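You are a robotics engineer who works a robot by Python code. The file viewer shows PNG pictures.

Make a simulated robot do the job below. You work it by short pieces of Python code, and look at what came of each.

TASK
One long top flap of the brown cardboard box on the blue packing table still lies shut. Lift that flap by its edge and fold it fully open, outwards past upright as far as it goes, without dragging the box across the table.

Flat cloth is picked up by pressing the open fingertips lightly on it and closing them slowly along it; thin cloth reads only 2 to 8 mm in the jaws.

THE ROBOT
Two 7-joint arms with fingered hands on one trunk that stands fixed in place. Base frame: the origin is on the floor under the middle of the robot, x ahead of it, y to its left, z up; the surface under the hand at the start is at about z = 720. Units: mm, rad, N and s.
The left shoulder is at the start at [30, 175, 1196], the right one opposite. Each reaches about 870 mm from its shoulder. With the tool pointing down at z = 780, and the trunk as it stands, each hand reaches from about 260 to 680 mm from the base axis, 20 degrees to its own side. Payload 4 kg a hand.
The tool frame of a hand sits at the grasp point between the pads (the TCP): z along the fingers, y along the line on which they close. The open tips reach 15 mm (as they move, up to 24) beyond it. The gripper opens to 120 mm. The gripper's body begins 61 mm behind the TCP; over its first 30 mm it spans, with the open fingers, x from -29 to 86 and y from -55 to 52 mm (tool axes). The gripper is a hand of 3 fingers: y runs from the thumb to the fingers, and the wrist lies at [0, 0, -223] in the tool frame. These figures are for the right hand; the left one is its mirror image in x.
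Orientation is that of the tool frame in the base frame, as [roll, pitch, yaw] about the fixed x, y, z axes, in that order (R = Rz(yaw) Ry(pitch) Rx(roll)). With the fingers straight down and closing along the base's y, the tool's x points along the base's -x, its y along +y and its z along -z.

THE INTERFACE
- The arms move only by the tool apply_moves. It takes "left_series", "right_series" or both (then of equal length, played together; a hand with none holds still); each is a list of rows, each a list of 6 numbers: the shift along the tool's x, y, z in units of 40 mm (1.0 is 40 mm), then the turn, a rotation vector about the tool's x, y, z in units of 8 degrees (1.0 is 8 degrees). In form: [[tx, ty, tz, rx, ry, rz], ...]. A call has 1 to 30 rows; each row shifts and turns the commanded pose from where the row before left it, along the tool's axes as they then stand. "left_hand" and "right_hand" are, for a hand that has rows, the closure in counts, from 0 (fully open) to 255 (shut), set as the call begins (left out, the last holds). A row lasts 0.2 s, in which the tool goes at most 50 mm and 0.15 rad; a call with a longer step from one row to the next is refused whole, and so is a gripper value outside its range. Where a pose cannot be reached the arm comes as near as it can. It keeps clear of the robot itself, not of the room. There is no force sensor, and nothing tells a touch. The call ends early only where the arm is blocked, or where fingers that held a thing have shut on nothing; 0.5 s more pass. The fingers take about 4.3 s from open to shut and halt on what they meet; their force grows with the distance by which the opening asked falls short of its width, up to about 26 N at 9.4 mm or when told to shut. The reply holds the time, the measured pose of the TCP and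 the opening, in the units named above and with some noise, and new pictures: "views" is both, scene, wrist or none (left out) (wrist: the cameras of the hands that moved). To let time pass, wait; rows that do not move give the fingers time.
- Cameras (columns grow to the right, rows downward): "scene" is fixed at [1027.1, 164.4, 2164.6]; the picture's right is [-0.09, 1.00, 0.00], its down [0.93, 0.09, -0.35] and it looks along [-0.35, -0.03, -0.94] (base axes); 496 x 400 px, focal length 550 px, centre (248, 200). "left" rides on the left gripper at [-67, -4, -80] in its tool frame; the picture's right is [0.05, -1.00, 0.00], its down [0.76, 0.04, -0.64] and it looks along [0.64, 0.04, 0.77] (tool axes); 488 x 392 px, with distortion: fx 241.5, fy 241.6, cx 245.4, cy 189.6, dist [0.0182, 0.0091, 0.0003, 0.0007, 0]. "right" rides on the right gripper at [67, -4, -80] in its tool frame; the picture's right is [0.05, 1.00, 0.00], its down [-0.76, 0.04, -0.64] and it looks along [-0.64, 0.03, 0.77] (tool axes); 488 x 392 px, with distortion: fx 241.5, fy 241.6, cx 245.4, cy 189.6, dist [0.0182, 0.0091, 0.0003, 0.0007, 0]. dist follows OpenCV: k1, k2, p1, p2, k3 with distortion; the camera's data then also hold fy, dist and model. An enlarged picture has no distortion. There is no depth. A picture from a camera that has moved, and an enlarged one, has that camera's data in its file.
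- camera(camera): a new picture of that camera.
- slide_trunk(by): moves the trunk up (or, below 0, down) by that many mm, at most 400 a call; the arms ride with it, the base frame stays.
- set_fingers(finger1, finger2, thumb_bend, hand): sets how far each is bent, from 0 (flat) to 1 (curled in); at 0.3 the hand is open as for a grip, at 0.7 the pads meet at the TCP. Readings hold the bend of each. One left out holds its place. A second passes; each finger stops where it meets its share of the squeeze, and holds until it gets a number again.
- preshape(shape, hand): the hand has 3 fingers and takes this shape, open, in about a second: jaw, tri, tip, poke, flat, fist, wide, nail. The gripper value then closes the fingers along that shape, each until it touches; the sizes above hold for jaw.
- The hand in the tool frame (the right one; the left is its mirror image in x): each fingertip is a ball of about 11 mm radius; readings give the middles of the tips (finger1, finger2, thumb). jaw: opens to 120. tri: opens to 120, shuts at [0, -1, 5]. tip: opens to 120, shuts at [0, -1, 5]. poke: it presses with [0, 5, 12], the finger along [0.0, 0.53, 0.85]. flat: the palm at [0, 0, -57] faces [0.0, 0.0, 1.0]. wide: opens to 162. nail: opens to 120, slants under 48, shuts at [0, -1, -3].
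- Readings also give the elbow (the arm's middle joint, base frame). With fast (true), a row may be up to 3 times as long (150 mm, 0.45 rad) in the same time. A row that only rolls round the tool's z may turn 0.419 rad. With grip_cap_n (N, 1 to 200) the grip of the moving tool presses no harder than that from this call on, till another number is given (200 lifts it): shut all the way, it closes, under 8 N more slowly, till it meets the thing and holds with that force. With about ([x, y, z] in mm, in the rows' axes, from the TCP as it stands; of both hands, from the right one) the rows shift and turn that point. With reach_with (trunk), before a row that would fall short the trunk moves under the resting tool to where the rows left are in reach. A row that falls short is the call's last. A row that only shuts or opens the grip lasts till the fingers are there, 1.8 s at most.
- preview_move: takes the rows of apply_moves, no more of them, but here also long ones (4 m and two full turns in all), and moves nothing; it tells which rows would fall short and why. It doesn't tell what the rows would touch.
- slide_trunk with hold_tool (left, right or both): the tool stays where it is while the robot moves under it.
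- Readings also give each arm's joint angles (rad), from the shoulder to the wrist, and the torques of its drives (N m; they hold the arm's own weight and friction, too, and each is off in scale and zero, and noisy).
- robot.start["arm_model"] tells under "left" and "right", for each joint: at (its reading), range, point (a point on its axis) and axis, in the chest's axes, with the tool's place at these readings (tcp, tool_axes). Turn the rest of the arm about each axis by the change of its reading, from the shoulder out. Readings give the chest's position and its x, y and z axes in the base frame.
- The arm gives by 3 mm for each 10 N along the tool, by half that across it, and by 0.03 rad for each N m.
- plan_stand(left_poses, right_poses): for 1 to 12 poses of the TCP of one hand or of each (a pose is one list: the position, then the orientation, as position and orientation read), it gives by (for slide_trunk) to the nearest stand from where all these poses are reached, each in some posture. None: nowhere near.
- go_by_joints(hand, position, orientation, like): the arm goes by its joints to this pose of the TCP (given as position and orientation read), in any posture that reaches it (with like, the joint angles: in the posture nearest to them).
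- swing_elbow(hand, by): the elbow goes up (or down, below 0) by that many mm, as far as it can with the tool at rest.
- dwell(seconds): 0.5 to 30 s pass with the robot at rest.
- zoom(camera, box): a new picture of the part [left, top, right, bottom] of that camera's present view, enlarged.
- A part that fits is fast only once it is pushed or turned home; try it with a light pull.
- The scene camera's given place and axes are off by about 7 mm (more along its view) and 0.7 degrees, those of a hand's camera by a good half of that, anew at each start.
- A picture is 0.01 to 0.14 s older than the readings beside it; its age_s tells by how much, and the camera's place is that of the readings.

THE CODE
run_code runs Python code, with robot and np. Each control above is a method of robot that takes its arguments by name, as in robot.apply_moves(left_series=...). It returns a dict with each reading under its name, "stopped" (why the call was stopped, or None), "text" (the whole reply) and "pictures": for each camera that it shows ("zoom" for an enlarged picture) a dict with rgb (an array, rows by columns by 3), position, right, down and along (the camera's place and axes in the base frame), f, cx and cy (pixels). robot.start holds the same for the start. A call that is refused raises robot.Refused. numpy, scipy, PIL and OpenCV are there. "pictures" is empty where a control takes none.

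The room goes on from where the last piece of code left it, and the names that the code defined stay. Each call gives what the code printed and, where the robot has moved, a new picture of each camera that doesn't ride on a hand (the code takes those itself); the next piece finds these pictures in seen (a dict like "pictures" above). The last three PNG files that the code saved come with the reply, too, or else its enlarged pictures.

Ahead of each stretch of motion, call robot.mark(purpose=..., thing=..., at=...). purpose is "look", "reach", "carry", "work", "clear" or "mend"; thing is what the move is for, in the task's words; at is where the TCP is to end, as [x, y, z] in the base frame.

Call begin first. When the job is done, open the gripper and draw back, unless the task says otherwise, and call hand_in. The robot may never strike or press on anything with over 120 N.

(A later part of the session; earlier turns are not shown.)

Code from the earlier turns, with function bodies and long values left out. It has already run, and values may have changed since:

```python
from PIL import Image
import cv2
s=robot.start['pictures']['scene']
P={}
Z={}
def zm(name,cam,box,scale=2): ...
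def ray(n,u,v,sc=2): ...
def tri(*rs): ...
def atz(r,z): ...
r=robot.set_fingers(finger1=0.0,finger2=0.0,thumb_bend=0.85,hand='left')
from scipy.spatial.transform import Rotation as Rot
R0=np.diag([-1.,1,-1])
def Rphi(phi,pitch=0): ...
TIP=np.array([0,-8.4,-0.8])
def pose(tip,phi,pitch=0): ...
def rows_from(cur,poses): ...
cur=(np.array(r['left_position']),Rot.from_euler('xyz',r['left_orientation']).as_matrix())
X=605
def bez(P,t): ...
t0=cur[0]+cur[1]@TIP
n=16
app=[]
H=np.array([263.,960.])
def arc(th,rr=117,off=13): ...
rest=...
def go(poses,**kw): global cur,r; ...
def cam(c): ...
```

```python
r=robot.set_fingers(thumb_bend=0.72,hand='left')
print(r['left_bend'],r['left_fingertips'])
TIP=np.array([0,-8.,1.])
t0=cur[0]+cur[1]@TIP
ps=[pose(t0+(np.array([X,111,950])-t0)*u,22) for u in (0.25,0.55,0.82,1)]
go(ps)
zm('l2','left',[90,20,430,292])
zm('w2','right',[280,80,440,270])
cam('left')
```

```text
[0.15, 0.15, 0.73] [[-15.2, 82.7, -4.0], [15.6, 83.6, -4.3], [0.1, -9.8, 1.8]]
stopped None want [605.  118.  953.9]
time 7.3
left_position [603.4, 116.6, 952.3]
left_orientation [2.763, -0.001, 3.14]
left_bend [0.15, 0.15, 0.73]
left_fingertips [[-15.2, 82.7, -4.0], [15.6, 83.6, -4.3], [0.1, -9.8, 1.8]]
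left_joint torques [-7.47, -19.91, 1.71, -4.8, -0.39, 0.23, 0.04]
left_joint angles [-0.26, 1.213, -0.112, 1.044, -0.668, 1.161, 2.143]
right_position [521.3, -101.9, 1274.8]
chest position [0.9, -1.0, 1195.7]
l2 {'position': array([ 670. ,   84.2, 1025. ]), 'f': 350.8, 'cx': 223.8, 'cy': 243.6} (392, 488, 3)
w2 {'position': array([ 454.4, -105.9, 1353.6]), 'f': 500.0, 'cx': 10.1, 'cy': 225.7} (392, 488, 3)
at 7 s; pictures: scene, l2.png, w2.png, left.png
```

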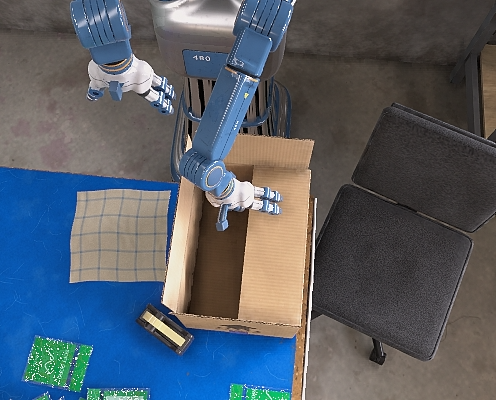

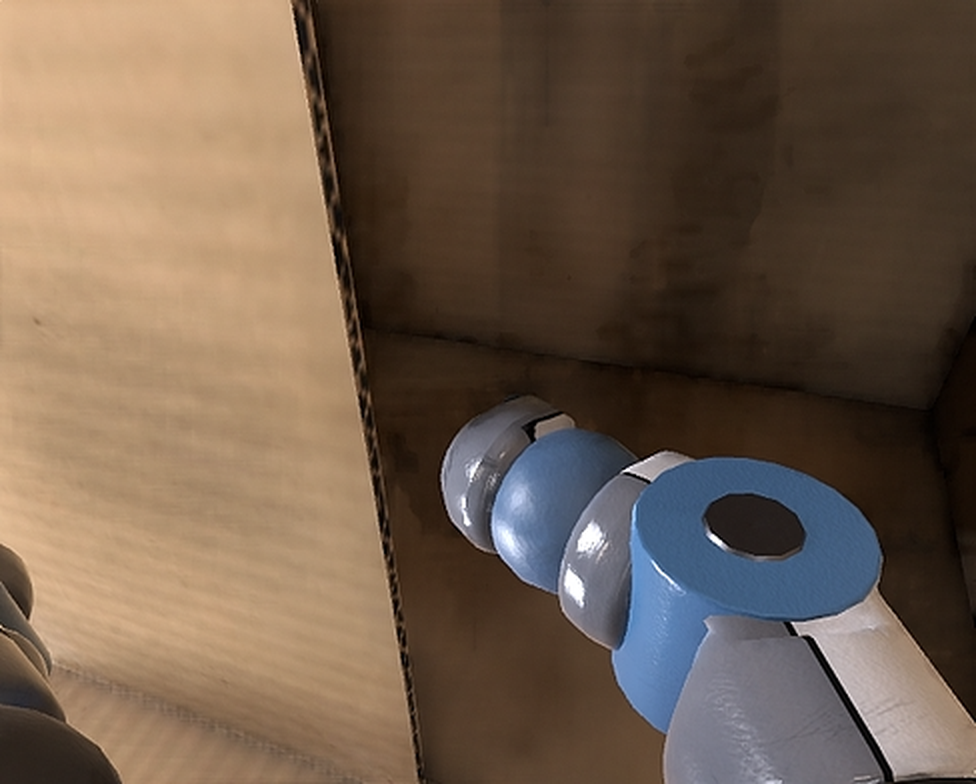

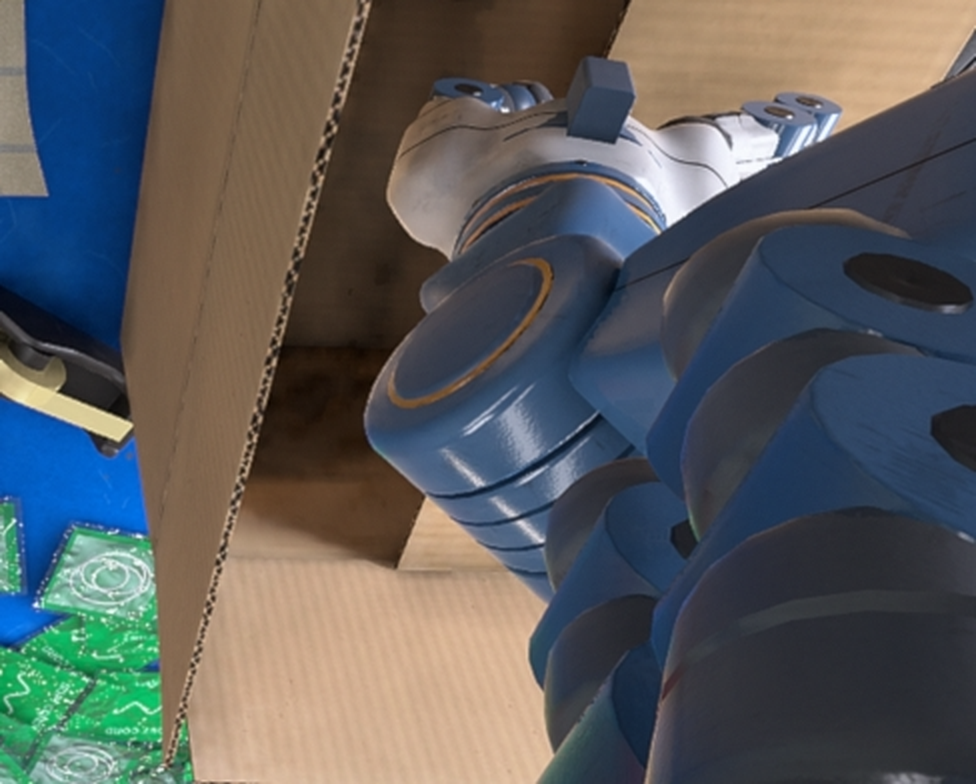

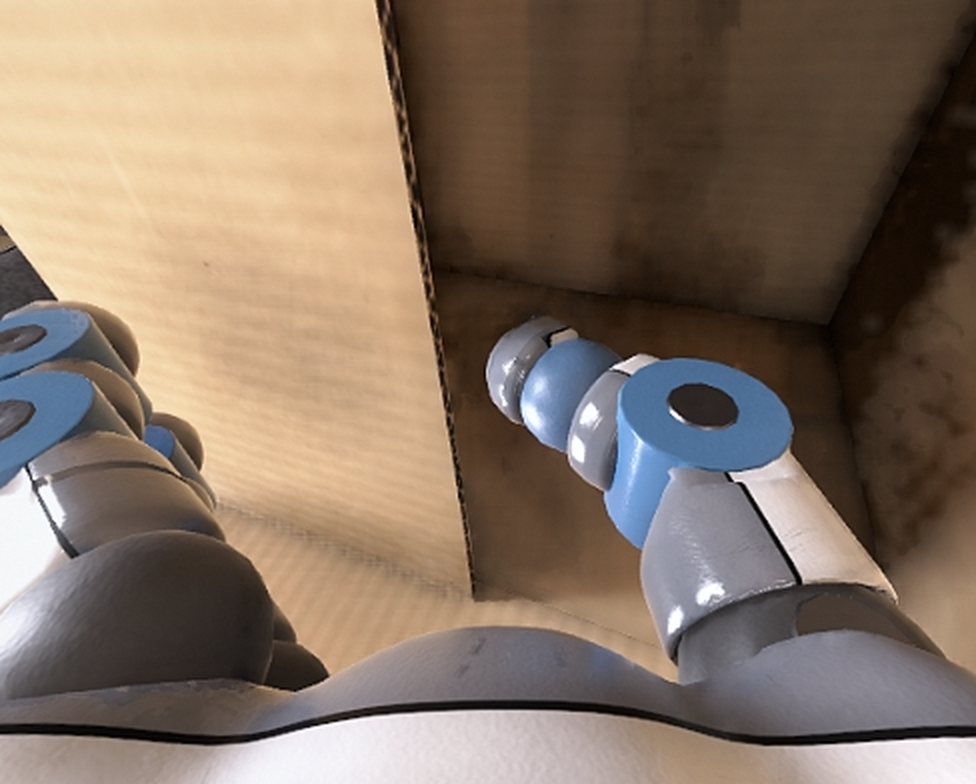

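```python
print('spot',tri(ray('l1',195,230),ray('l2',37,321)))
for z in (950,955,960):
    print(z,atz(ray('l1',446,2),z),atz(ray('l1',467,420),z),atz(ray('l2',291,2),z),atz(ray('l2',417,780),z),'under',atz(ray('l2',314,2),z-4))
```

```text
spot (array([618.9, 191. , 951.2]), [0.3, 0.3])
950 [657.2 131.8 950. ] [581.4 131.5 950. ] [662.5 132.  950. ] [500.3 132.6 950. ] under [662.1 131.6 946. ]
955 [657.7 129.7 955. ] [585.1 129.5 955. ] [663.  128.8 955. ] [511.6 129.4 955. ] under [662.6 128.6 951. ]
960 [658.2 127.7 960. ] [588.8 127.5 960. ] [663.5 125.6 960. ] [522.9 126.2 960. ] under [663.1 125.6 956. ]
at 7 s; pictures: none, as the robot has not moved
```

```python
TIP=np.array([0,-9.8,1.8]);H=np.array([267.,950.])
ps=[pose([X,113,943],22),pose([X,121,937],23),pose([X,134,934],25),pose([X,146,934],27),pose([X,150,936],28)]
def phi_of(th): return float(np.interp(th,[0,20,90,120,150,180],[28,28,14,6,-4,-12]))
ps+=[pose(arc(th),phi_of(th)) for th in (3,8,14,20,27,34,40,45)]
robot.mark(purpose="work",thing="long top flap of the cardboard box",at=[float(v) for v in ps[-1][0]])
go(ps)
def shift(name,cam_,box,pts,w=14):
    z=robot.zoom(camera=cam_,box=box)['pictures']['zoom']
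    a=cv2.cvtColor(Z[name]['rgb'],cv2.COLOR_RGB2GRAY);b=cv2.cvtColor(z['rgb'],cv2.COLOR_RGB2GRAY);out={}
    for k,(u,v) in pts.items():
        u//=2;v//=2;m=12
        x0,y0=max(u-w-m,0),max(v-w-m,0)
        res=cv2.matchTemplate(b[y0:v+w+m,x0:u+w+m],a[v-w:v+w,u-w:u+w],cv2.TM_CCOEFF_NORMED)
        _,mx,_,(i,j)=cv2.minMaxLoc(res);dx=dy=0
        if 0<i<res.shape[1]-1:dx=.5*(res[j,i-1]-res[j,i+1])/(res[j,i-1]-2*res[j,i]+res[j,i+1])
        if 0<j<res.shape[0]-1:dy=.5*(res[j-1,i]-res[j+1,i])/(res[j-1,i]-2*res[j,i]+res[j+1,i])
        out[k]=(round(float(x0+i+dx-(u-w)),1),round(float(y0+j+dy-(v-w)),1),round(mx,2))
    return out
def boxcheck():
    print(shift('s1','scene',[180,115,330,215],{'C':(52,198),'E':(104,172),'G':(888,238),'floorcorner':(163,587),'table':(895,619)}))
    print(shift('s2','scene',[150,260,330,360],{'D':(65,357),'F':(106,415),'H':(835,492),'botL':(200,495),'botR':(783,555),'tape':(170,640)}))
    print(shift('r1','right',[260,0,488,150],{'bot':(133,102),'top':(241,164),'C':(342,247),'table':(777,88)}))
boxcheck()
cam('left');cam('right')
```

```text
stopped None want [ 605.   183.4 1029. ]
time 10.4
left_position [603.4, 182.8, 1027.4]
left_orientation [2.74, 0.002, -3.141]
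left_bend [0.15, 0.15, 0.74]
left_fingertips [[-15.2, 82.7, -4.0], [15.6, 83.6, -4.3], [0.0, -7.7, 0.5]]
left_joint torques [-7.37, -17.93, 2.2, -5.81, -0.43, 0.27, 0.07]
left_joint angles [-0.216, 1.016, -0.122, 1.133, -0.689, 1.213, 2.035]
right_position [521.3, -102.0, 1274.7]
chest position [1.0, -1.1, 1195.0]
{'C': (-0.0, 0.0, 0.99), 'E': (-0.0, -0.0, 0.97), 'G': (0.0, -0.0, 1.0), 'floorcorner': (-1.5, -1.3, 0.84), 'table': (0.1, -0.1, 0.78)}
{'D': (-0.0, 0.0, 1.0), 'F': (-0.0, -0.0, 0.98), 'H': (-0.0, -0.0, 0.96), 'botL': (0.0, -0.0, 1.0), 'botR': (-0.0, -0.0, 1.0), 'tape': (0.0, -0.0, 1.0)}
{'bot': (0.3, -0.1, 0.99), 'top': (-0.3, -0.8, 0.9), 'C': (0.5, -0.7, 0.96), 'table': (-0.0, 0.0, 1.0)}
at 10 s; pictures: scene, left.png, right.png
```

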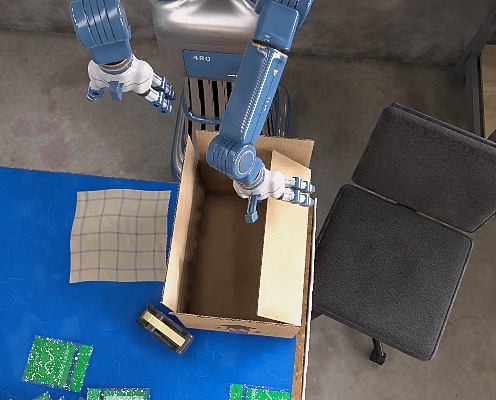

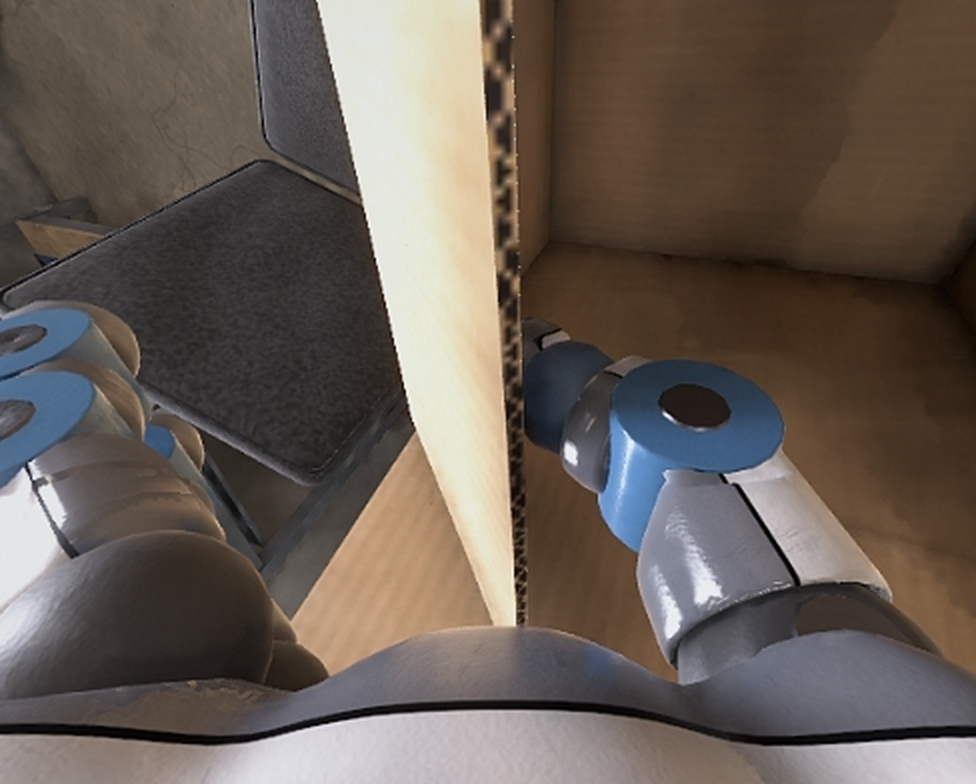

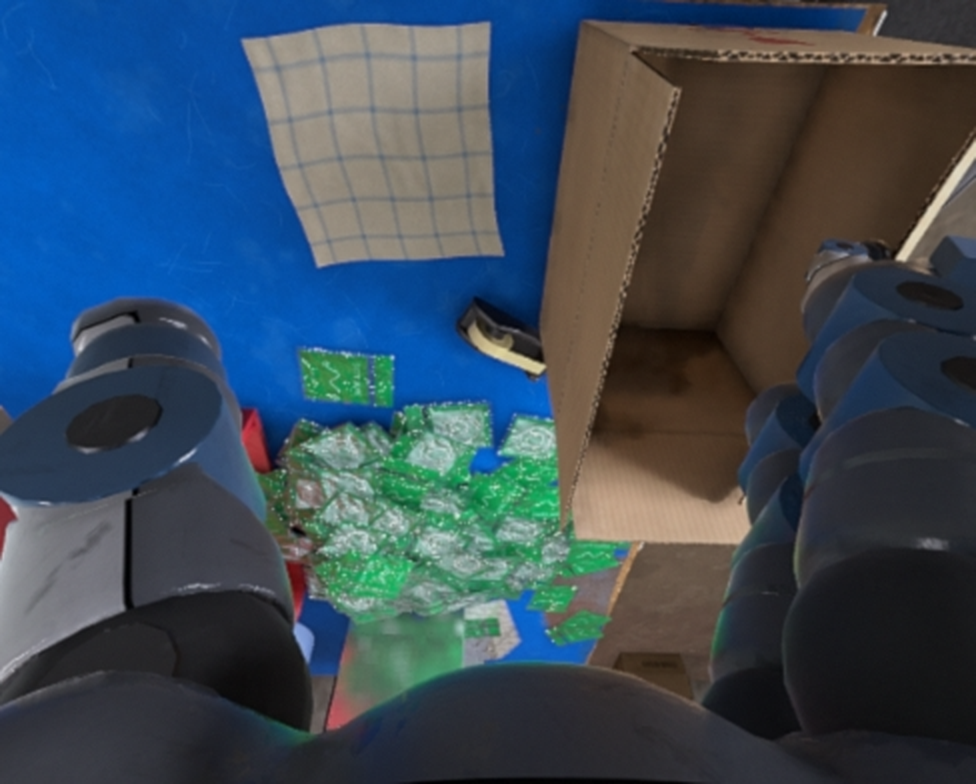

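```python
TIP=np.array([0,-8.,0.6])
ps=[pose(arc(th),phi_of(th)) for th in (50,57,64,71,78,84,90,94)]
robot.mark(purpose="work",thing="long top flap of the cardboard box",at=[float(v) for v in ps[-1][0]])
go(ps)
boxcheck()
cam('left');zm('f1','scene',[220,110,400,350])
```

```text
stopped None want [ 605.   269.9 1070. ]
time 12.4
left_position [604.8, 270.1, 1070.8]
left_orientation [2.916, 0.001, 3.136]
left_bend [0.15, 0.15, 0.74]
left_fingertips [[-15.2, 82.7, -4.0], [15.6, 83.6, -4.3], [-0.3, -9.7, 2.6]]
left_joint torques [-6.86, -17.57, 2.51, -5.61, -0.37, -0.02, 0.04]
left_joint angles [-0.014, 0.869, -0.063, 1.103, -0.569, 1.211, 1.756]
right_position [521.2, -101.6, 1274.8]
chest position [0.9, -0.8, 1195.0]
{'C': (-0.0, 0.0, 0.99), 'E': (0.0, -0.0, 0.96), 'G': (-6.6, -7.6, 0.27), 'floorcorner': (2.9, -1.2, 0.89), 'table': (1.1, 12.0, 0.23)}
{'D': (-0.0, -0.0, 1.0), 'F': (-0.0, -0.0, 0.97), 'H': (-0.6, 11.2, 0.49), 'botL': (0.0, -0.0, 1.0), 'botR': (-0.0, 0.0, 1.0), 'tape': (0.0, -0.0, 1.0)}
{'bot': (0.0, -0.1, 0.99), 'top': (-0.8, -1.0, 0.9), 'C': (-0.3, -0.7, 0.98), 'table': (-0.2, -0.2, 0.98)}
f1 {'position': array([1027.1,  164.4, 2164.6]), 'f': 915.8, 'cx': 144.7, 'cy': 150.0} (400, 496, 3)
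at 12 s; pictures: scene, left.png, f1.png
```

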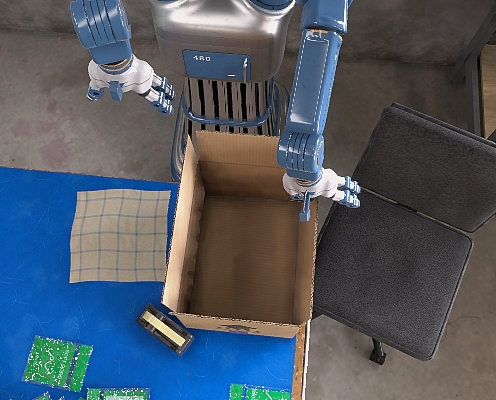

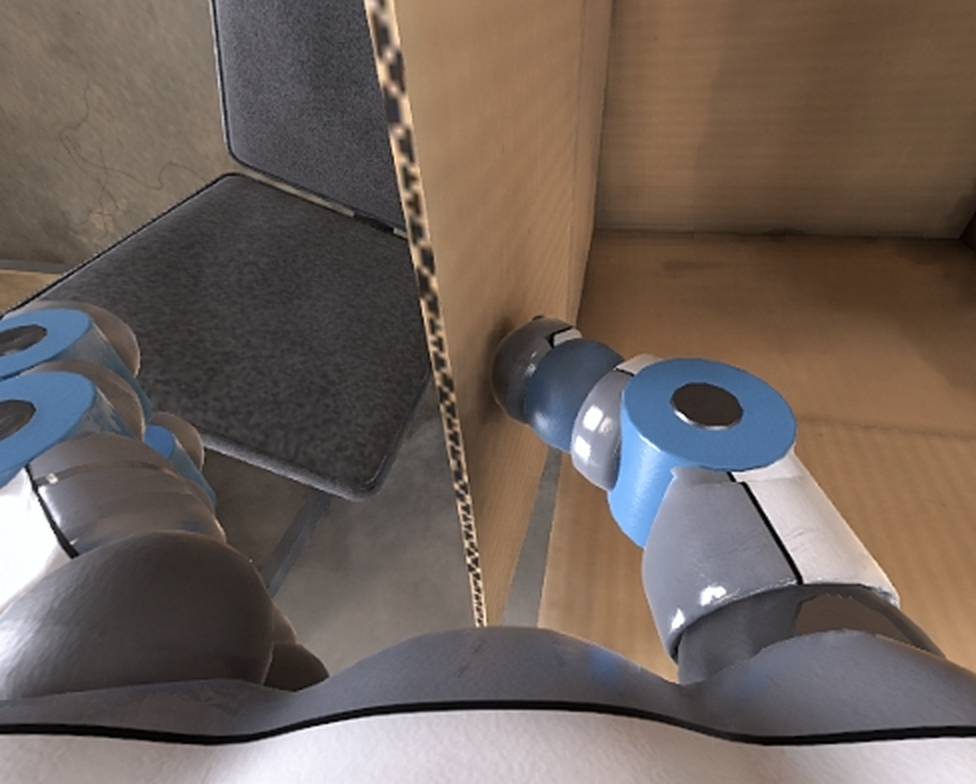

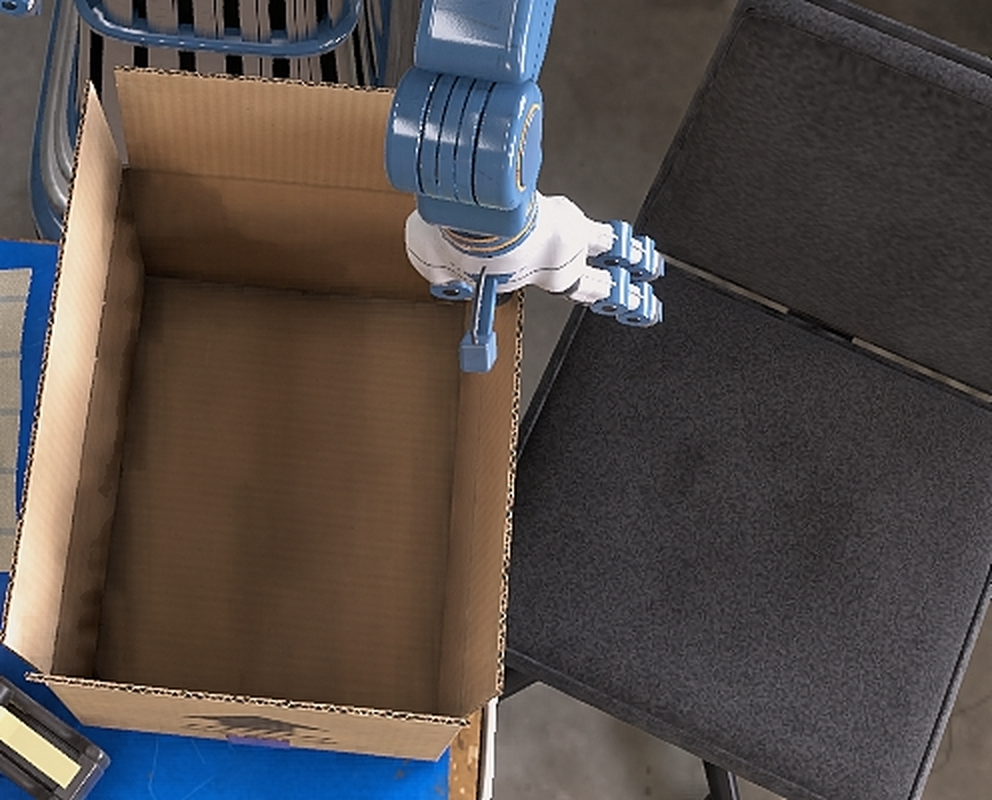

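```python
def ang(name,u,v,Hs=(263.5,957.),L=135):
    o,d=ray(name,u,v);o2=o[1:]-Hs;d2=d[1:]
    a=d2@d2;b=2*o2@d2;c=o2@o2-L*L;t=(-b-np.sqrt(max(b*b-4*a*c,0)))/(2*a);p=o+t*d
    return p.round(1),round(float(np.degrees(np.arctan2(p[2]-Hs[1],-(p[1]-Hs[0])))),1)
print(ang('f1',498,697))
ps=[pose(arc(th),phi_of(th)) for th in (97,100)]
robot.mark(purpose="work",thing="long top flap of the cardboard box",at=[float(v) for v in ps[-1][0]])
go(ps)
boxcheck()
cam('left');zm('f1','scene',[220,110,400,350])
```

```text
(array([ 858.5,  269.8, 1091.9]), 92.7)
stopped None want [ 605.   282.2 1069.6]
time 13.1
left_position [604.2, 280.9, 1068.7]
left_orientation [2.947, 0.004, -3.142]
left_bend [0.15, 0.15, 0.73]
left_fingertips [[-15.2, 82.7, -4.0], [15.6, 83.6, -4.3], [-0.3, -9.7, 2.6]]
left_joint torques [-6.99, -17.95, 2.77, -5.69, -0.31, 0.0, 0.04]
left_joint angles [0.023, 0.859, -0.052, 1.098, -0.546, 1.203, 1.719]
right_position [521.3, -101.9, 1274.8]
chest position [0.9, -1.0, 1195.0]
{'C': (-0.0, 0.0, 0.99), 'E': (-0.0, -0.0, 0.96), 'G': (6.2, 11.3, 0.57), 'floorcorner': (5.1, 0.0, 0.94), 'table': (1.3, 12.0, 0.31)}
{'D': (-0.0, -0.0, 1.0), 'F': (-0.0, 0.0, 0.97), 'H': (-0.7, 11.2, 0.49), 'botL': (0.0, -0.0, 1.0), 'botR': (-0.0, 0.0, 1.0), 'tape': (0.0, 0.0, 1.0)}
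{'bot': (0.2, -0.1, 0.99), 'top': (-0.5, -0.7, 0.9), 'C': (0.1, -0.6, 0.98), 'table': (-0.1, -0.1, 0.99)}
f1 {'position': array([1027.1,  164.4, 2164.6]), 'f': 915.8, 'cx': 144.7, 'cy': 150.0} (400, 496, 3)
at 13 s; pictures: scene, left.png, f1.png
```

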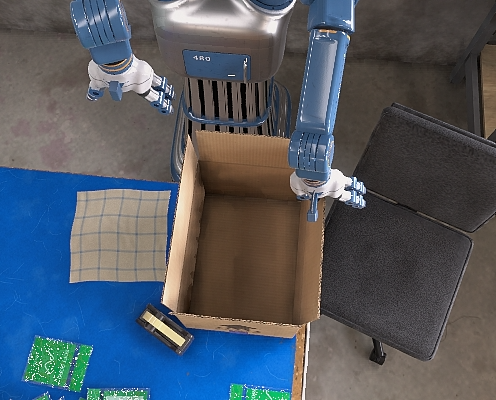

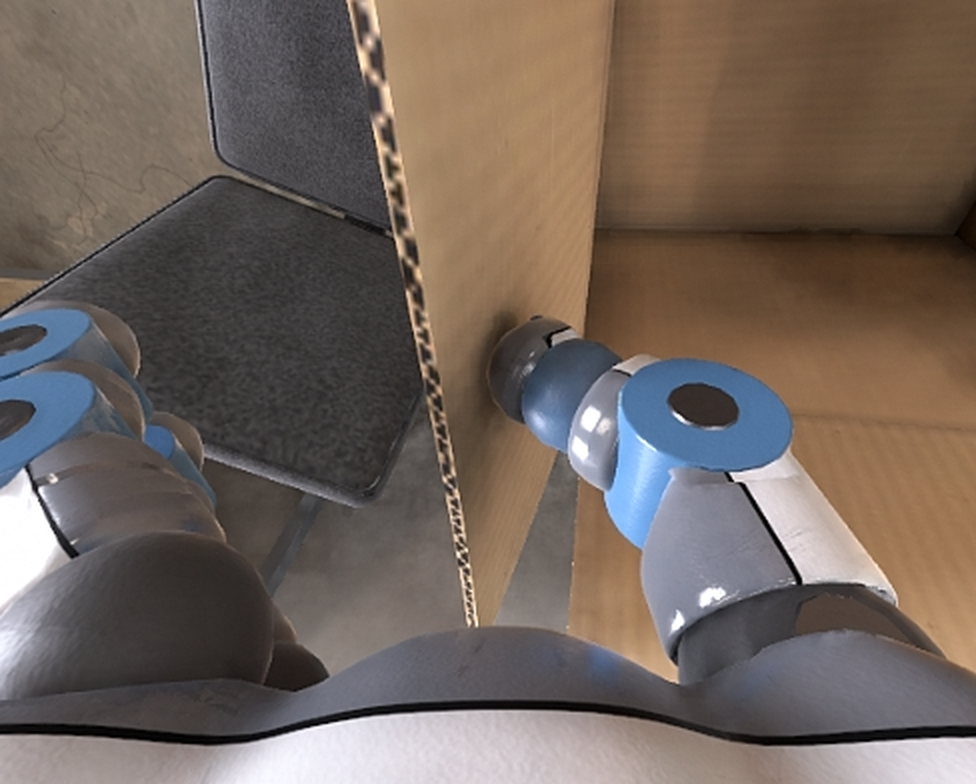

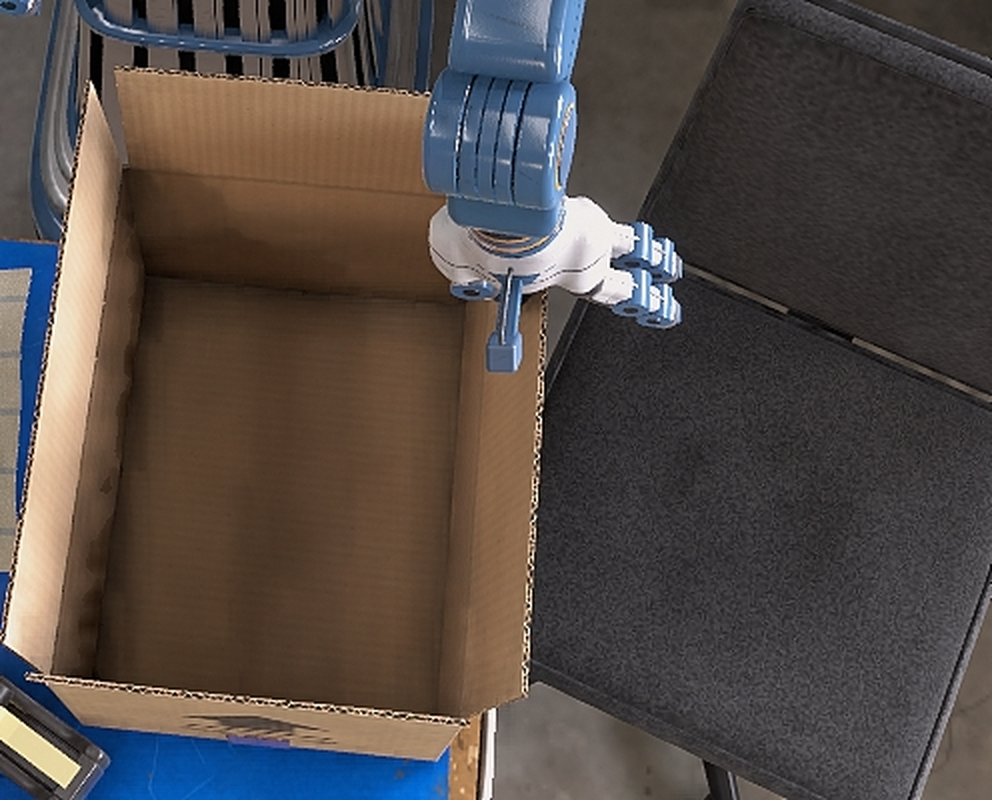

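```python
print(ang('f1',526,696))
th=100
def push_until(th_end,step=6):
    global th,cur,r
    while th<th_end:
        tq0=np.array(r['left_joint torques'])
        ps=[pose(arc(t),phi_of(t)) for t in (th+step/2,th+step)]
        r=robot.apply_moves(left_series=rows_from(cur,ps));cur=ps[-1];th+=step
        sh=shift('s2','scene',[150,260,330,360],{'D':(65,357),'F':(106,415),'botL':(200,495)})
        err=np.array(r['left_position'])-cur[0];tq=np.array(r['left_joint torques'])
        print(th,err.round(1),tq,r['left_fingertips'][2],sh,r['stopped'])
        if r['stopped'] or max(abs(sh['D'][0]),abs(sh['D'][1]))>0.5 or np.linalg.norm(err)>3.5 or abs(tq[4]-tq0[4])>0.3 or r['left_fingertips'][2][1]<-13:
            print('HALT');break
robot.mark(purpose="work",thing="long top flap of the cardboard box",at=[float(v) for v in pose(arc(130),phi_of(130))[0]])
push_until(130)
cam('left');zm('f1','scene',[220,110,400,350])
```

```text
(array([ 856.1,  286.1, 1090.1]), 99.6)
106 [-0.5 -1.1 -0.7] [-6.740e+00 -1.839e+01  3.180e+00 -5.970e+00 -2.200e-01  1.200e-01
 -1.000e-02] [-0.3, -9.7, 2.6] {'D': (-0.0, -0.0, 1.0), 'F': (-0.0, 0.0, 0.97), 'botL': (0.0, -0.0, 1.0)} None
112 [-0.6 -0.3 -0.8] [ -7.2  -18.33   2.61  -5.64  -0.27  -0.03   0.12] [-0.3, -9.7, 2.6] {'D': (-0.0, 0.0, 1.0), 'F': (-0.1, 0.0, 0.97), 'botL': (0.0, -0.0, 1.0)} None
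118 [ 0.4  0.9 -0.4] [ -6.88 -18.84   2.76  -5.45  -0.25  -0.07   0.06] [-0.3, -9.7, 2.6] {'D': (-0.0, -0.0, 1.0), 'F': (-0.1, 0.0, 0.97), 'botL': (0.0, -0.0, 1.0)} None
124 [-0.2  0.6  0.5] [ -6.77 -19.36   2.66  -5.72  -0.19  -0.06   0.06] [-0.3, -9.7, 2.6] {'D': (-0.0, -0.0, 1.0), 'F': (-0.1, 0.0, 0.97), 'botL': (0.0, -0.0, 1.0)} None
130 [ 0.3 -0.5  0.7] [ -7.01 -19.47   2.84  -5.32  -0.17  -0.09   0.08] [-0.3, -9.7, 2.6] {'D': (-0.0, -0.0, 1.0), 'F': (-0.1, 0.0, 0.97), 'botL': (0.0, -0.0, 1.0)} None
f1 {'position': array([1027.1,  164.4, 2164.6]), 'f': 915.8, 'cx': 144.7, 'cy': 150.0} (400, 496, 3)
at 17 s; pictures: scene, left.png, f1.png
```

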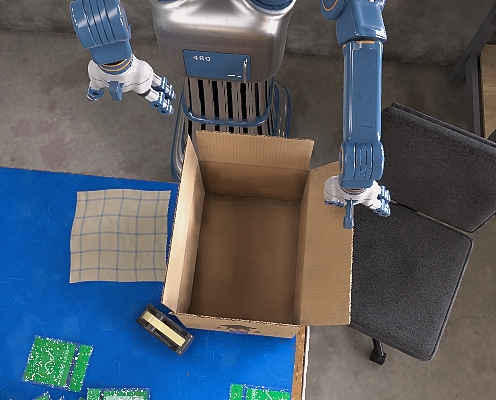

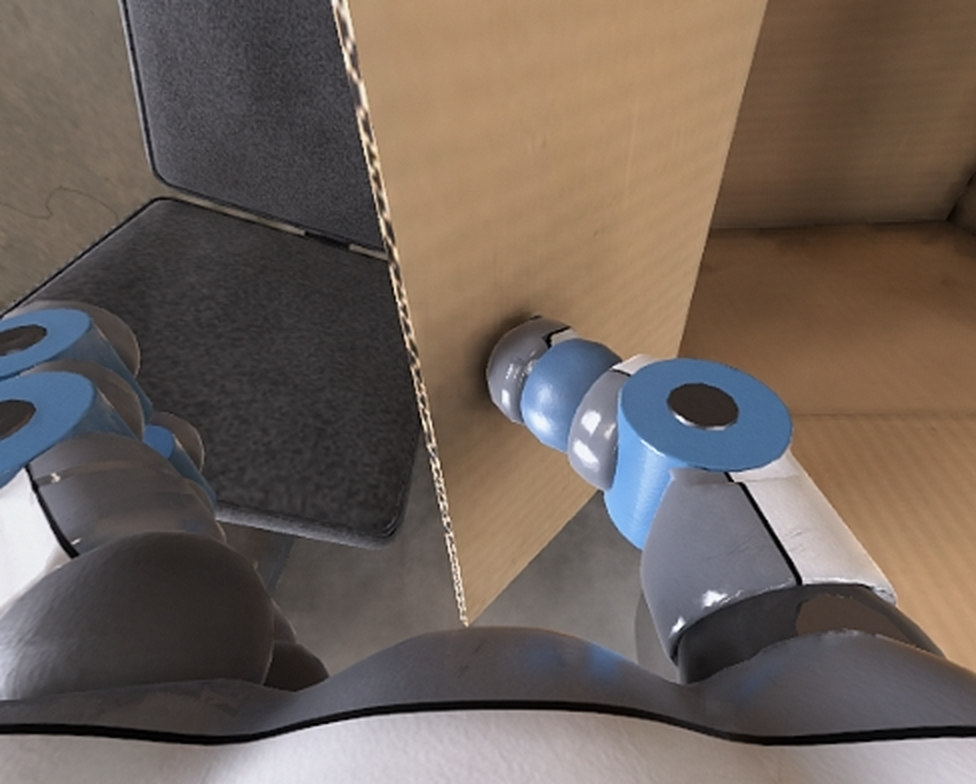

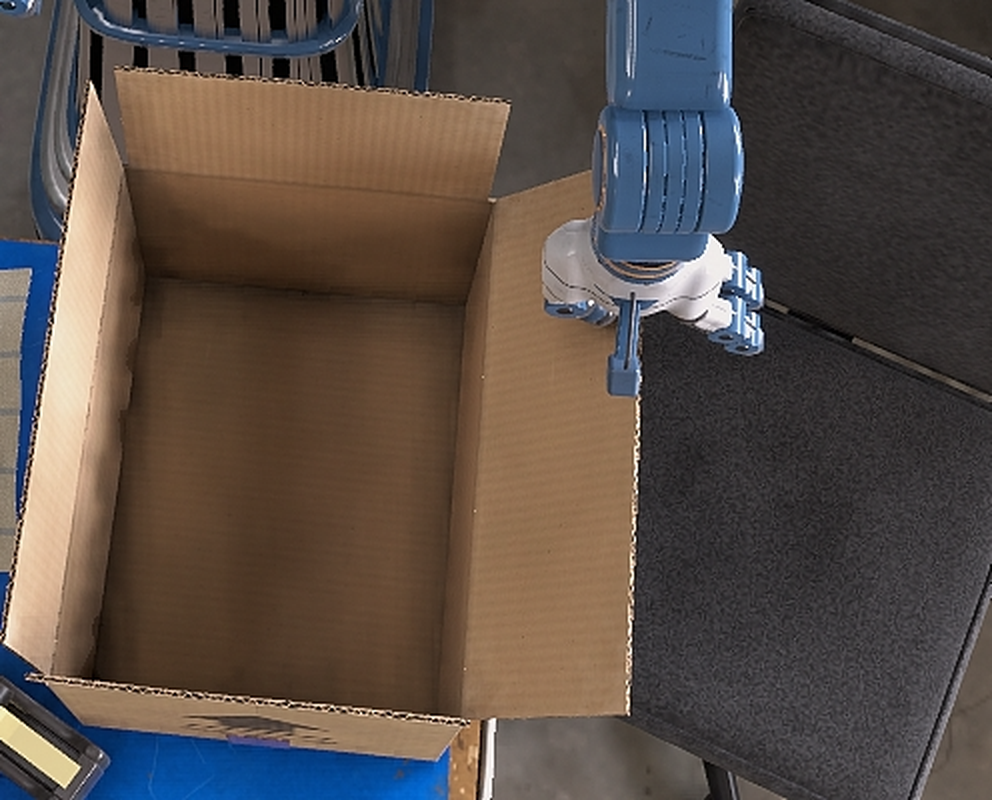

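```python
print(ang('f1',628,713))
Z['L0']=P['left'];Z['S0']=s
print('backrest top corner',tri(ray('L0',352,240),ray('S0',392,103,1)))
print('seat corner',tri(ray('L0',435,78),ray('S0',345,185,1)))
def phi_of(th): return float(np.interp(th,[0,20,90,120,150,180,200,225],[28,28,14,6,-4,-10,-12,-16]))
print(robot.preview_move(left_series=rows_from(cur,[pose(arc(t),phi_of(t)) for t in range(140,231,10)]))['text'])
```

```text
(array([ 855.9,  350.2, 1060.5]), 130.0)
backrest top corner (array([278.8, 456.5, 944.9]), [6.5, 6.5])
seat corner (array([333.2, 414.4, 525. ]), [0.0, 0.0])
every row is in reach
left fingertips at the last pose, as now bent (base frame): [[618.0, 440.0, 848.0], [588.0, 440.0, 848.0], [603.0, 349.0, 868.0]]
at 17 s; pictures: scene
```

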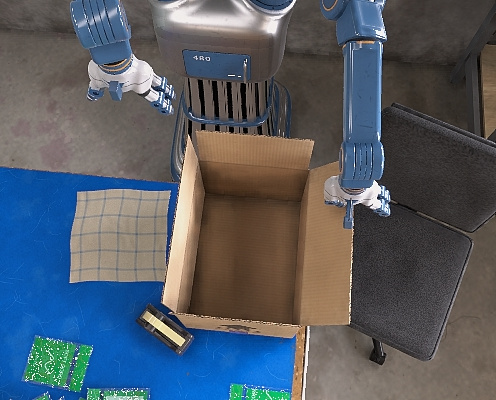

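```python
np.set_printoptions(suppress=True)
robot.mark(purpose="work",thing="long top flap of the cardboard box",at=[float(v) for v in pose(arc(184),phi_of(184))[0]])
push_until(184)
cam('left');zm('f1','scene',[220,110,400,350])
```

```text
136 [-0.9  1.   0.7] [ -7.16 -19.42   2.96  -5.31  -0.07  -0.06   0.04] [-0.3, -9.7, 2.6] {'D': (-0.0, -0.0, 0.99), 'F': (-0.1, 0.1, 0.97), 'botL': (0.0, -0.0, 1.0)} None
142 [-1.3  1.3 -2.1] [ -6.86 -19.38   3.23  -5.78   0.03  -0.03   0.02] [-0.3, -9.7, 2.6] {'D': (-0.0, -0.0, 0.99), 'F': (-0.1, 0.1, 0.96), 'botL': (0.0, -0.0, 1.0)} None
148 [-1.2  0.6  0.4] [ -6.99 -19.36   3.24  -5.81   0.08   0.07  -0.01] [-0.3, -9.7, 2.6] {'D': (-0.1, -0.0, 0.99), 'F': (-0.1, 0.1, 0.97), 'botL': (0.0, -0.0, 1.0)} None
154 [-0.9 -1.3  1.5] [ -6.24 -17.74   2.51  -4.63  -0.12   0.01   0.07] [-0.4, -10.2, 2.4] {'D': (2.8, -4.5, 0.67), 'F': (4.1, -11.1, 0.72), 'botL': (2.3, -0.9, 0.94)} None
HALT
f1 {'position': array([1027.1,  164.4, 2164.6]), 'f': 915.8, 'cx': 144.7, 'cy': 150.0} (400, 496, 3)
at 21 s; pictures: scene, left.png, f1.png
```

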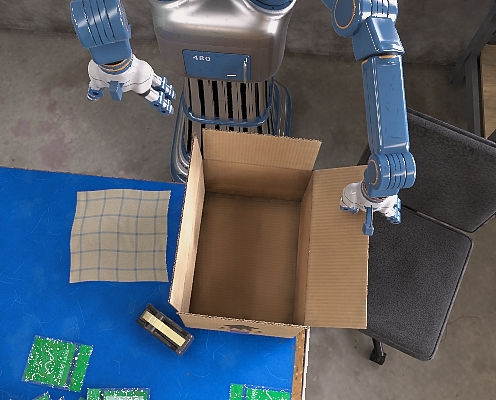

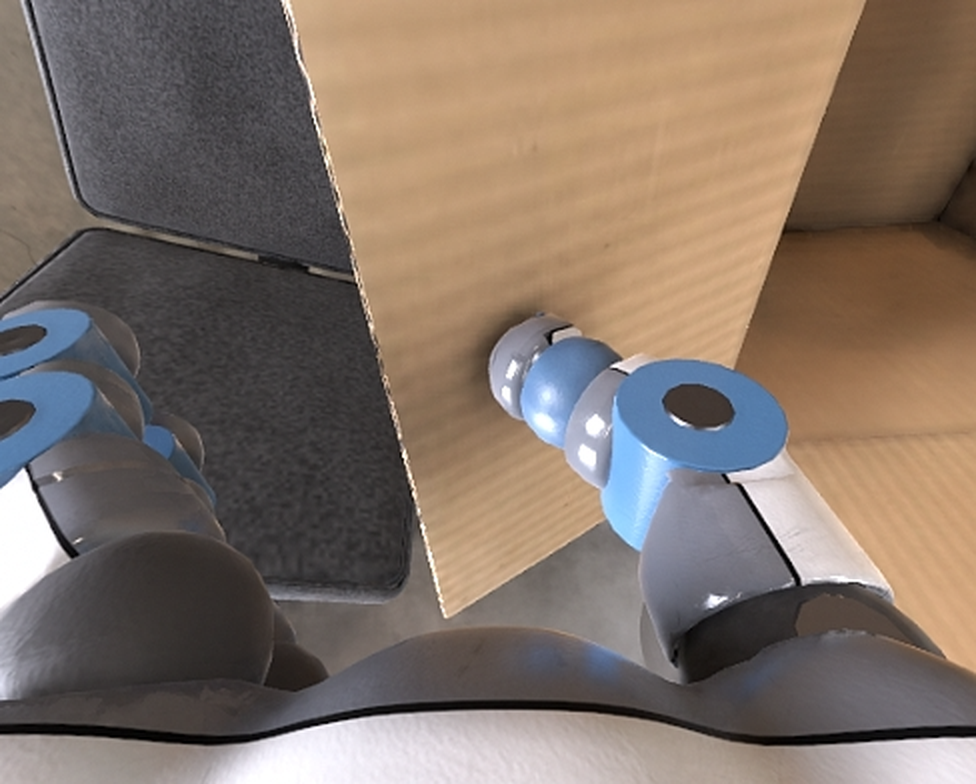

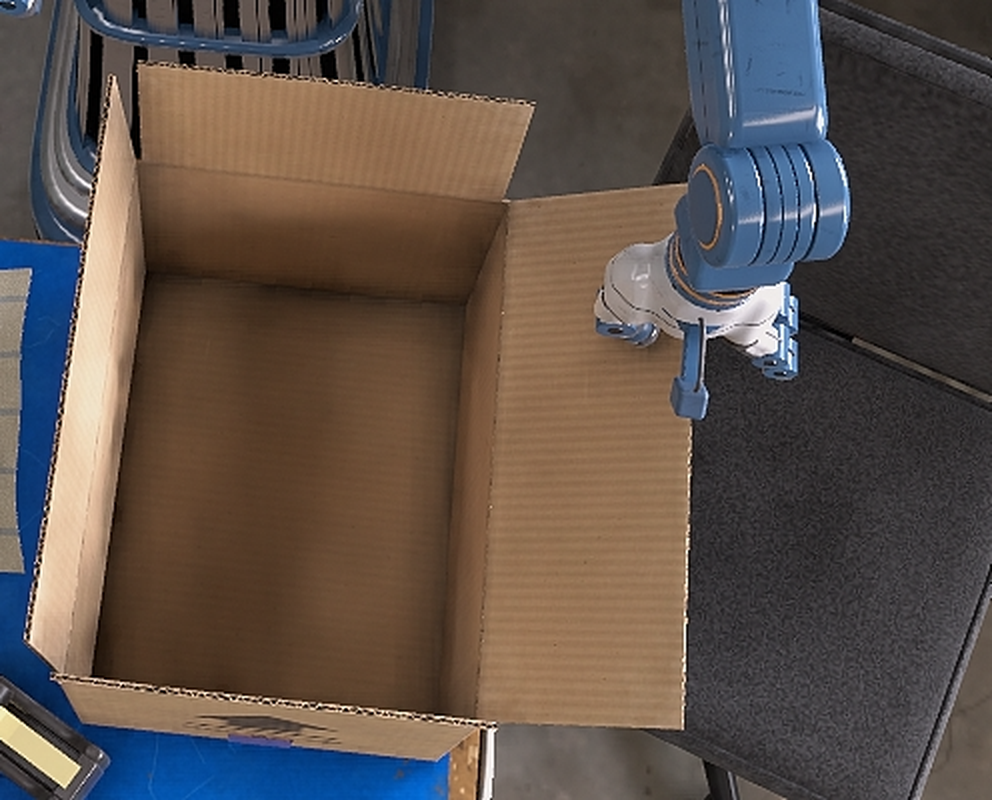

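```python
ph=phi_of(154)
ps=[pose(arc(t),ph) for t in (153,152,151,150,149,147.5)]
b=arc(147.5)
ps+=[pose(b+np.array(d),ph*k) for d,k in (([0,-3,8],1),([0,-6,22],.9),([-2,-8,42],.8),([-5,-10,60],.7))]
robot.mark(purpose="clear",thing="long top flap of the cardboard box",at=[float(v) for v in ps[-1][0]])
go(ps)
boxcheck()
cam('left');zm('f1','scene',[220,110,400,350])
```

```text
stopped None want [ 600.   356.7 1084. ]
time 23.7
left_position [600.4, 354.9, 1085.7]
left_orientation [-3.082, 0.001, 3.14]
left_bend [0.15, 0.15, 0.72]
left_fingertips [[-15.2, 82.7, -4.0], [15.6, 83.6, -4.3], [-0.4, -10.3, 2.8]]
left_joint torques [-6.58, -18.46, 3.19, -5.87, 0.06, 0.11, 0.0]
left_joint angles [0.269, 0.876, 0.052, 0.857, -0.33, 1.351, 1.398]
right_position [521.5, -101.6, 1274.6]
chest position [1.1, -0.8, 1195.0]
{'C': (0.1, -0.1, 0.97), 'E': (0.1, -0.2, 0.94), 'G': (0.2, -0.0, 0.97), 'floorcorner': (3.8, -0.4, 0.82), 'table': (-12.0, -8.0, 0.15)}
{'D': (0.0, -0.1, 0.99), 'F': (0.0, 0.0, 0.97), 'H': (-0.7, 12.0, 0.46), 'botL': (0.1, -0.1, 1.0), 'botR': (0.0, 0.0, 1.0), 'tape': (0.0, -0.0, 1.0)}
{'bot': (0.4, -0.2, 0.99), 'top': (0.3, -0.6, 0.95), 'C': (0.4, -0.9, 0.97), 'table': (0.0, 0.0, 1.0)}
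f1 {'position': array([1027.1,  164.4, 2164.6]), 'f': 915.8, 'cx': 144.7, 'cy': 150.0} (400, 496, 3)
at 24 s; pictures: scene, left.png, f1.png
```

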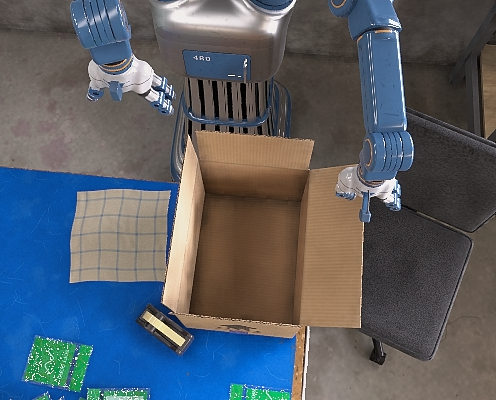

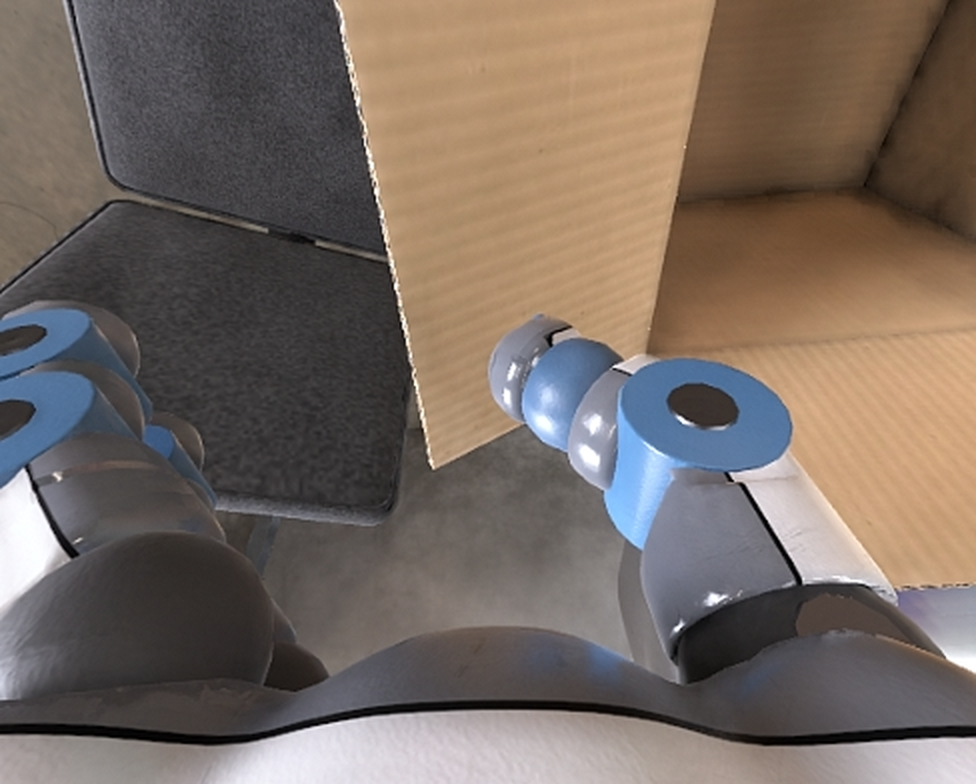

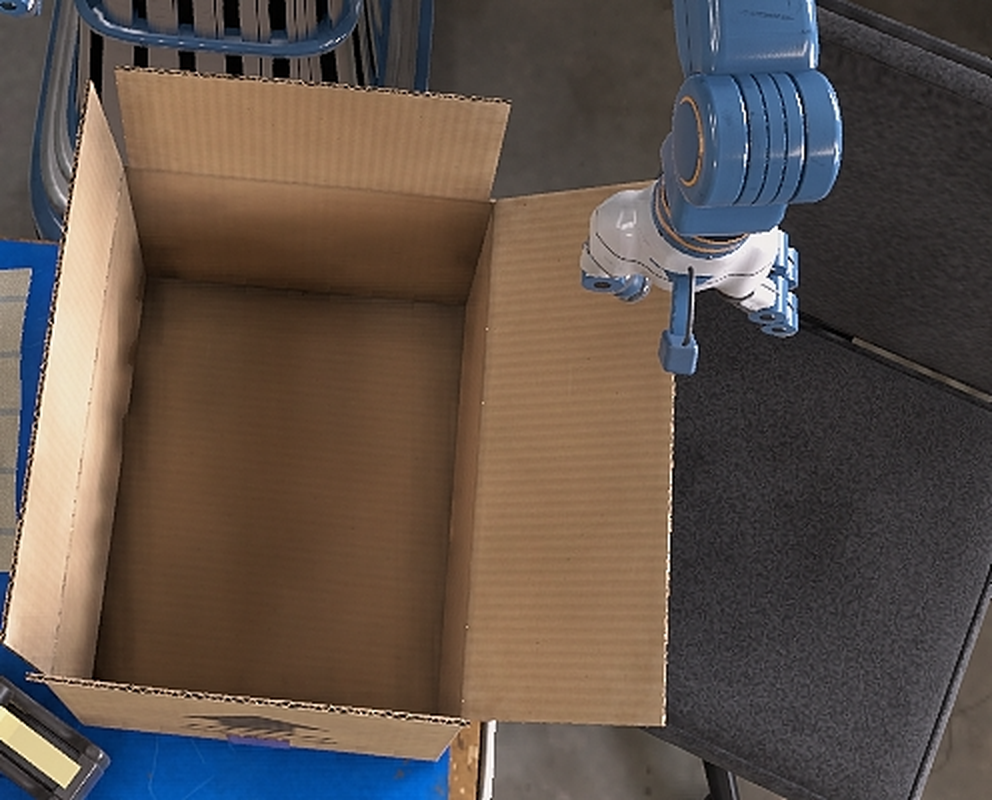

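```python
print('flap angle',ang('f1',664,724))
Z['fprev']=Z['f1']
p0=cur[0];p1=np.array([450.,345,1225]);ph0=ph*.7;ps=[];n=9
for i in range(1,n+1):
    u=i/n;t=0.5*u+0.5*(3*u*u-2*u**3)
    ps.append((bez([p0,[565,352,1185],p1],t),Rphi(ph0*(1-t))))
robot.mark(purpose="clear",thing="long top flap of the cardboard box",at=[float(v) for v in p1])
go(ps,left_hand=0)
print(r['left_finger_gap'],r['left_shape'])
boxcheck()
print(shift('fprev','scene',[220,110,400,350],{'flapcorner':(664,724)}))
zm('f1','scene',[220,110,400,350])
```

```text
flap angle (array([ 855.6,  377.5, 1029.3]), 147.6)
stopped None want [ 450.  345. 1225.]
time 26.1
left_position [450.1, 345.7, 1227.2]
left_orientation [-3.137, 0.002, 3.141]
left_bend [0.28, 0.28, 0.27]
left_fingertips [[-15.2, 71.1, 5.1], [15.7, 70.7, 5.4], [0.2, -72.0, 2.8]]
left_joint torques [-4.4, -11.84, 3.73, -6.09, -0.04, 0.07, -0.01]
left_joint angles [0.241, 0.25, 0.082, 1.496, -0.372, 1.353, 1.48]
right_position [522.2, -101.2, 1273.4]
chest position [1.2, -1.0, 1195.6]
119.4 jaw
{'C': (0.1, -0.2, 0.97), 'E': (0.1, -0.2, 0.95), 'G': (0.2, -0.0, 0.98), 'floorcorner': (4.9, -0.9, 0.87), 'table': (-12.0, -8.2, 0.16)}
{'D': (0.0, -0.1, 1.0), 'F': (0.0, 0.0, 0.98), 'H': (-0.7, 12.0, 0.46), 'botL': (0.1, -0.1, 1.0), 'botR': (0.0, 0.0, 1.0), 'tape': (0.0, -0.0, 1.0)}
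{'bot': (0.5, -0.2, 0.98), 'top': (0.5, -0.5, 0.95), 'C': (0.8, -1.1, 0.99), 'table': (0.1, 0.1, 1.0)}
{'flapcorner': (-0.0, -0.0, 1.0)}
f1 {'position': array([1027.1,  164.4, 2164.6]), 'f': 915.8, 'cx': 144.7, 'cy': 150.0} (400, 496, 3)
at 26 s; pictures: scene, f1.png
```

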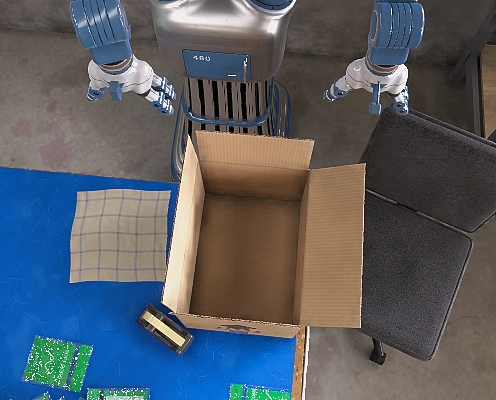

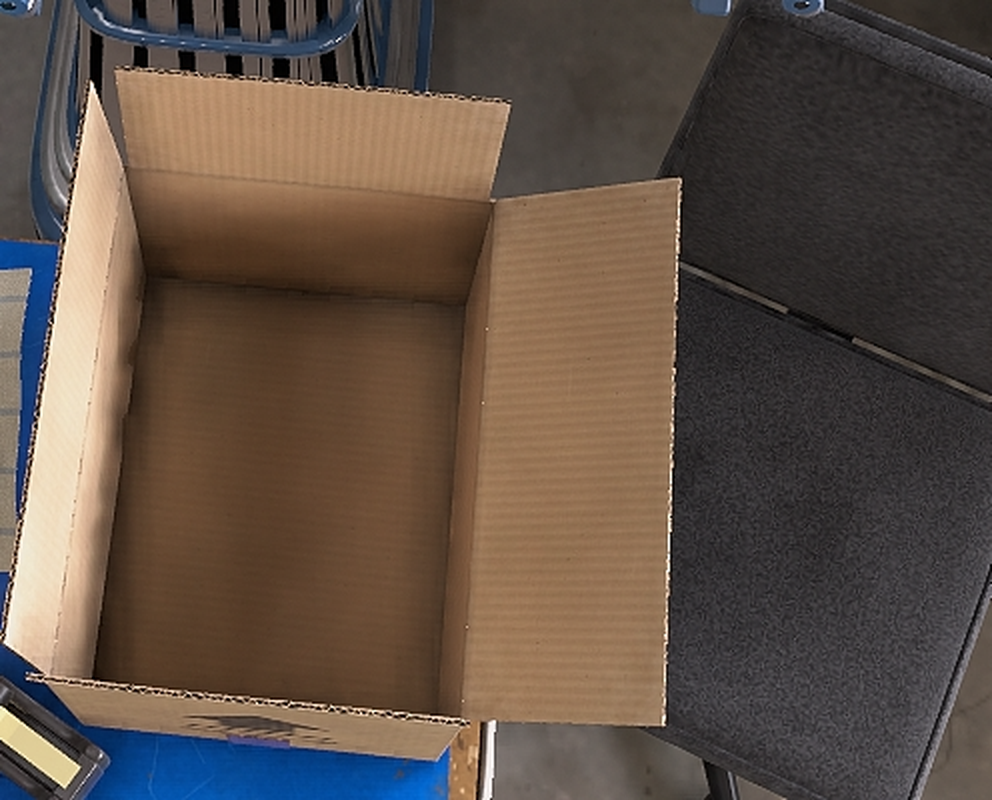

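Request:
hand_in()

```text
Handed in.
```

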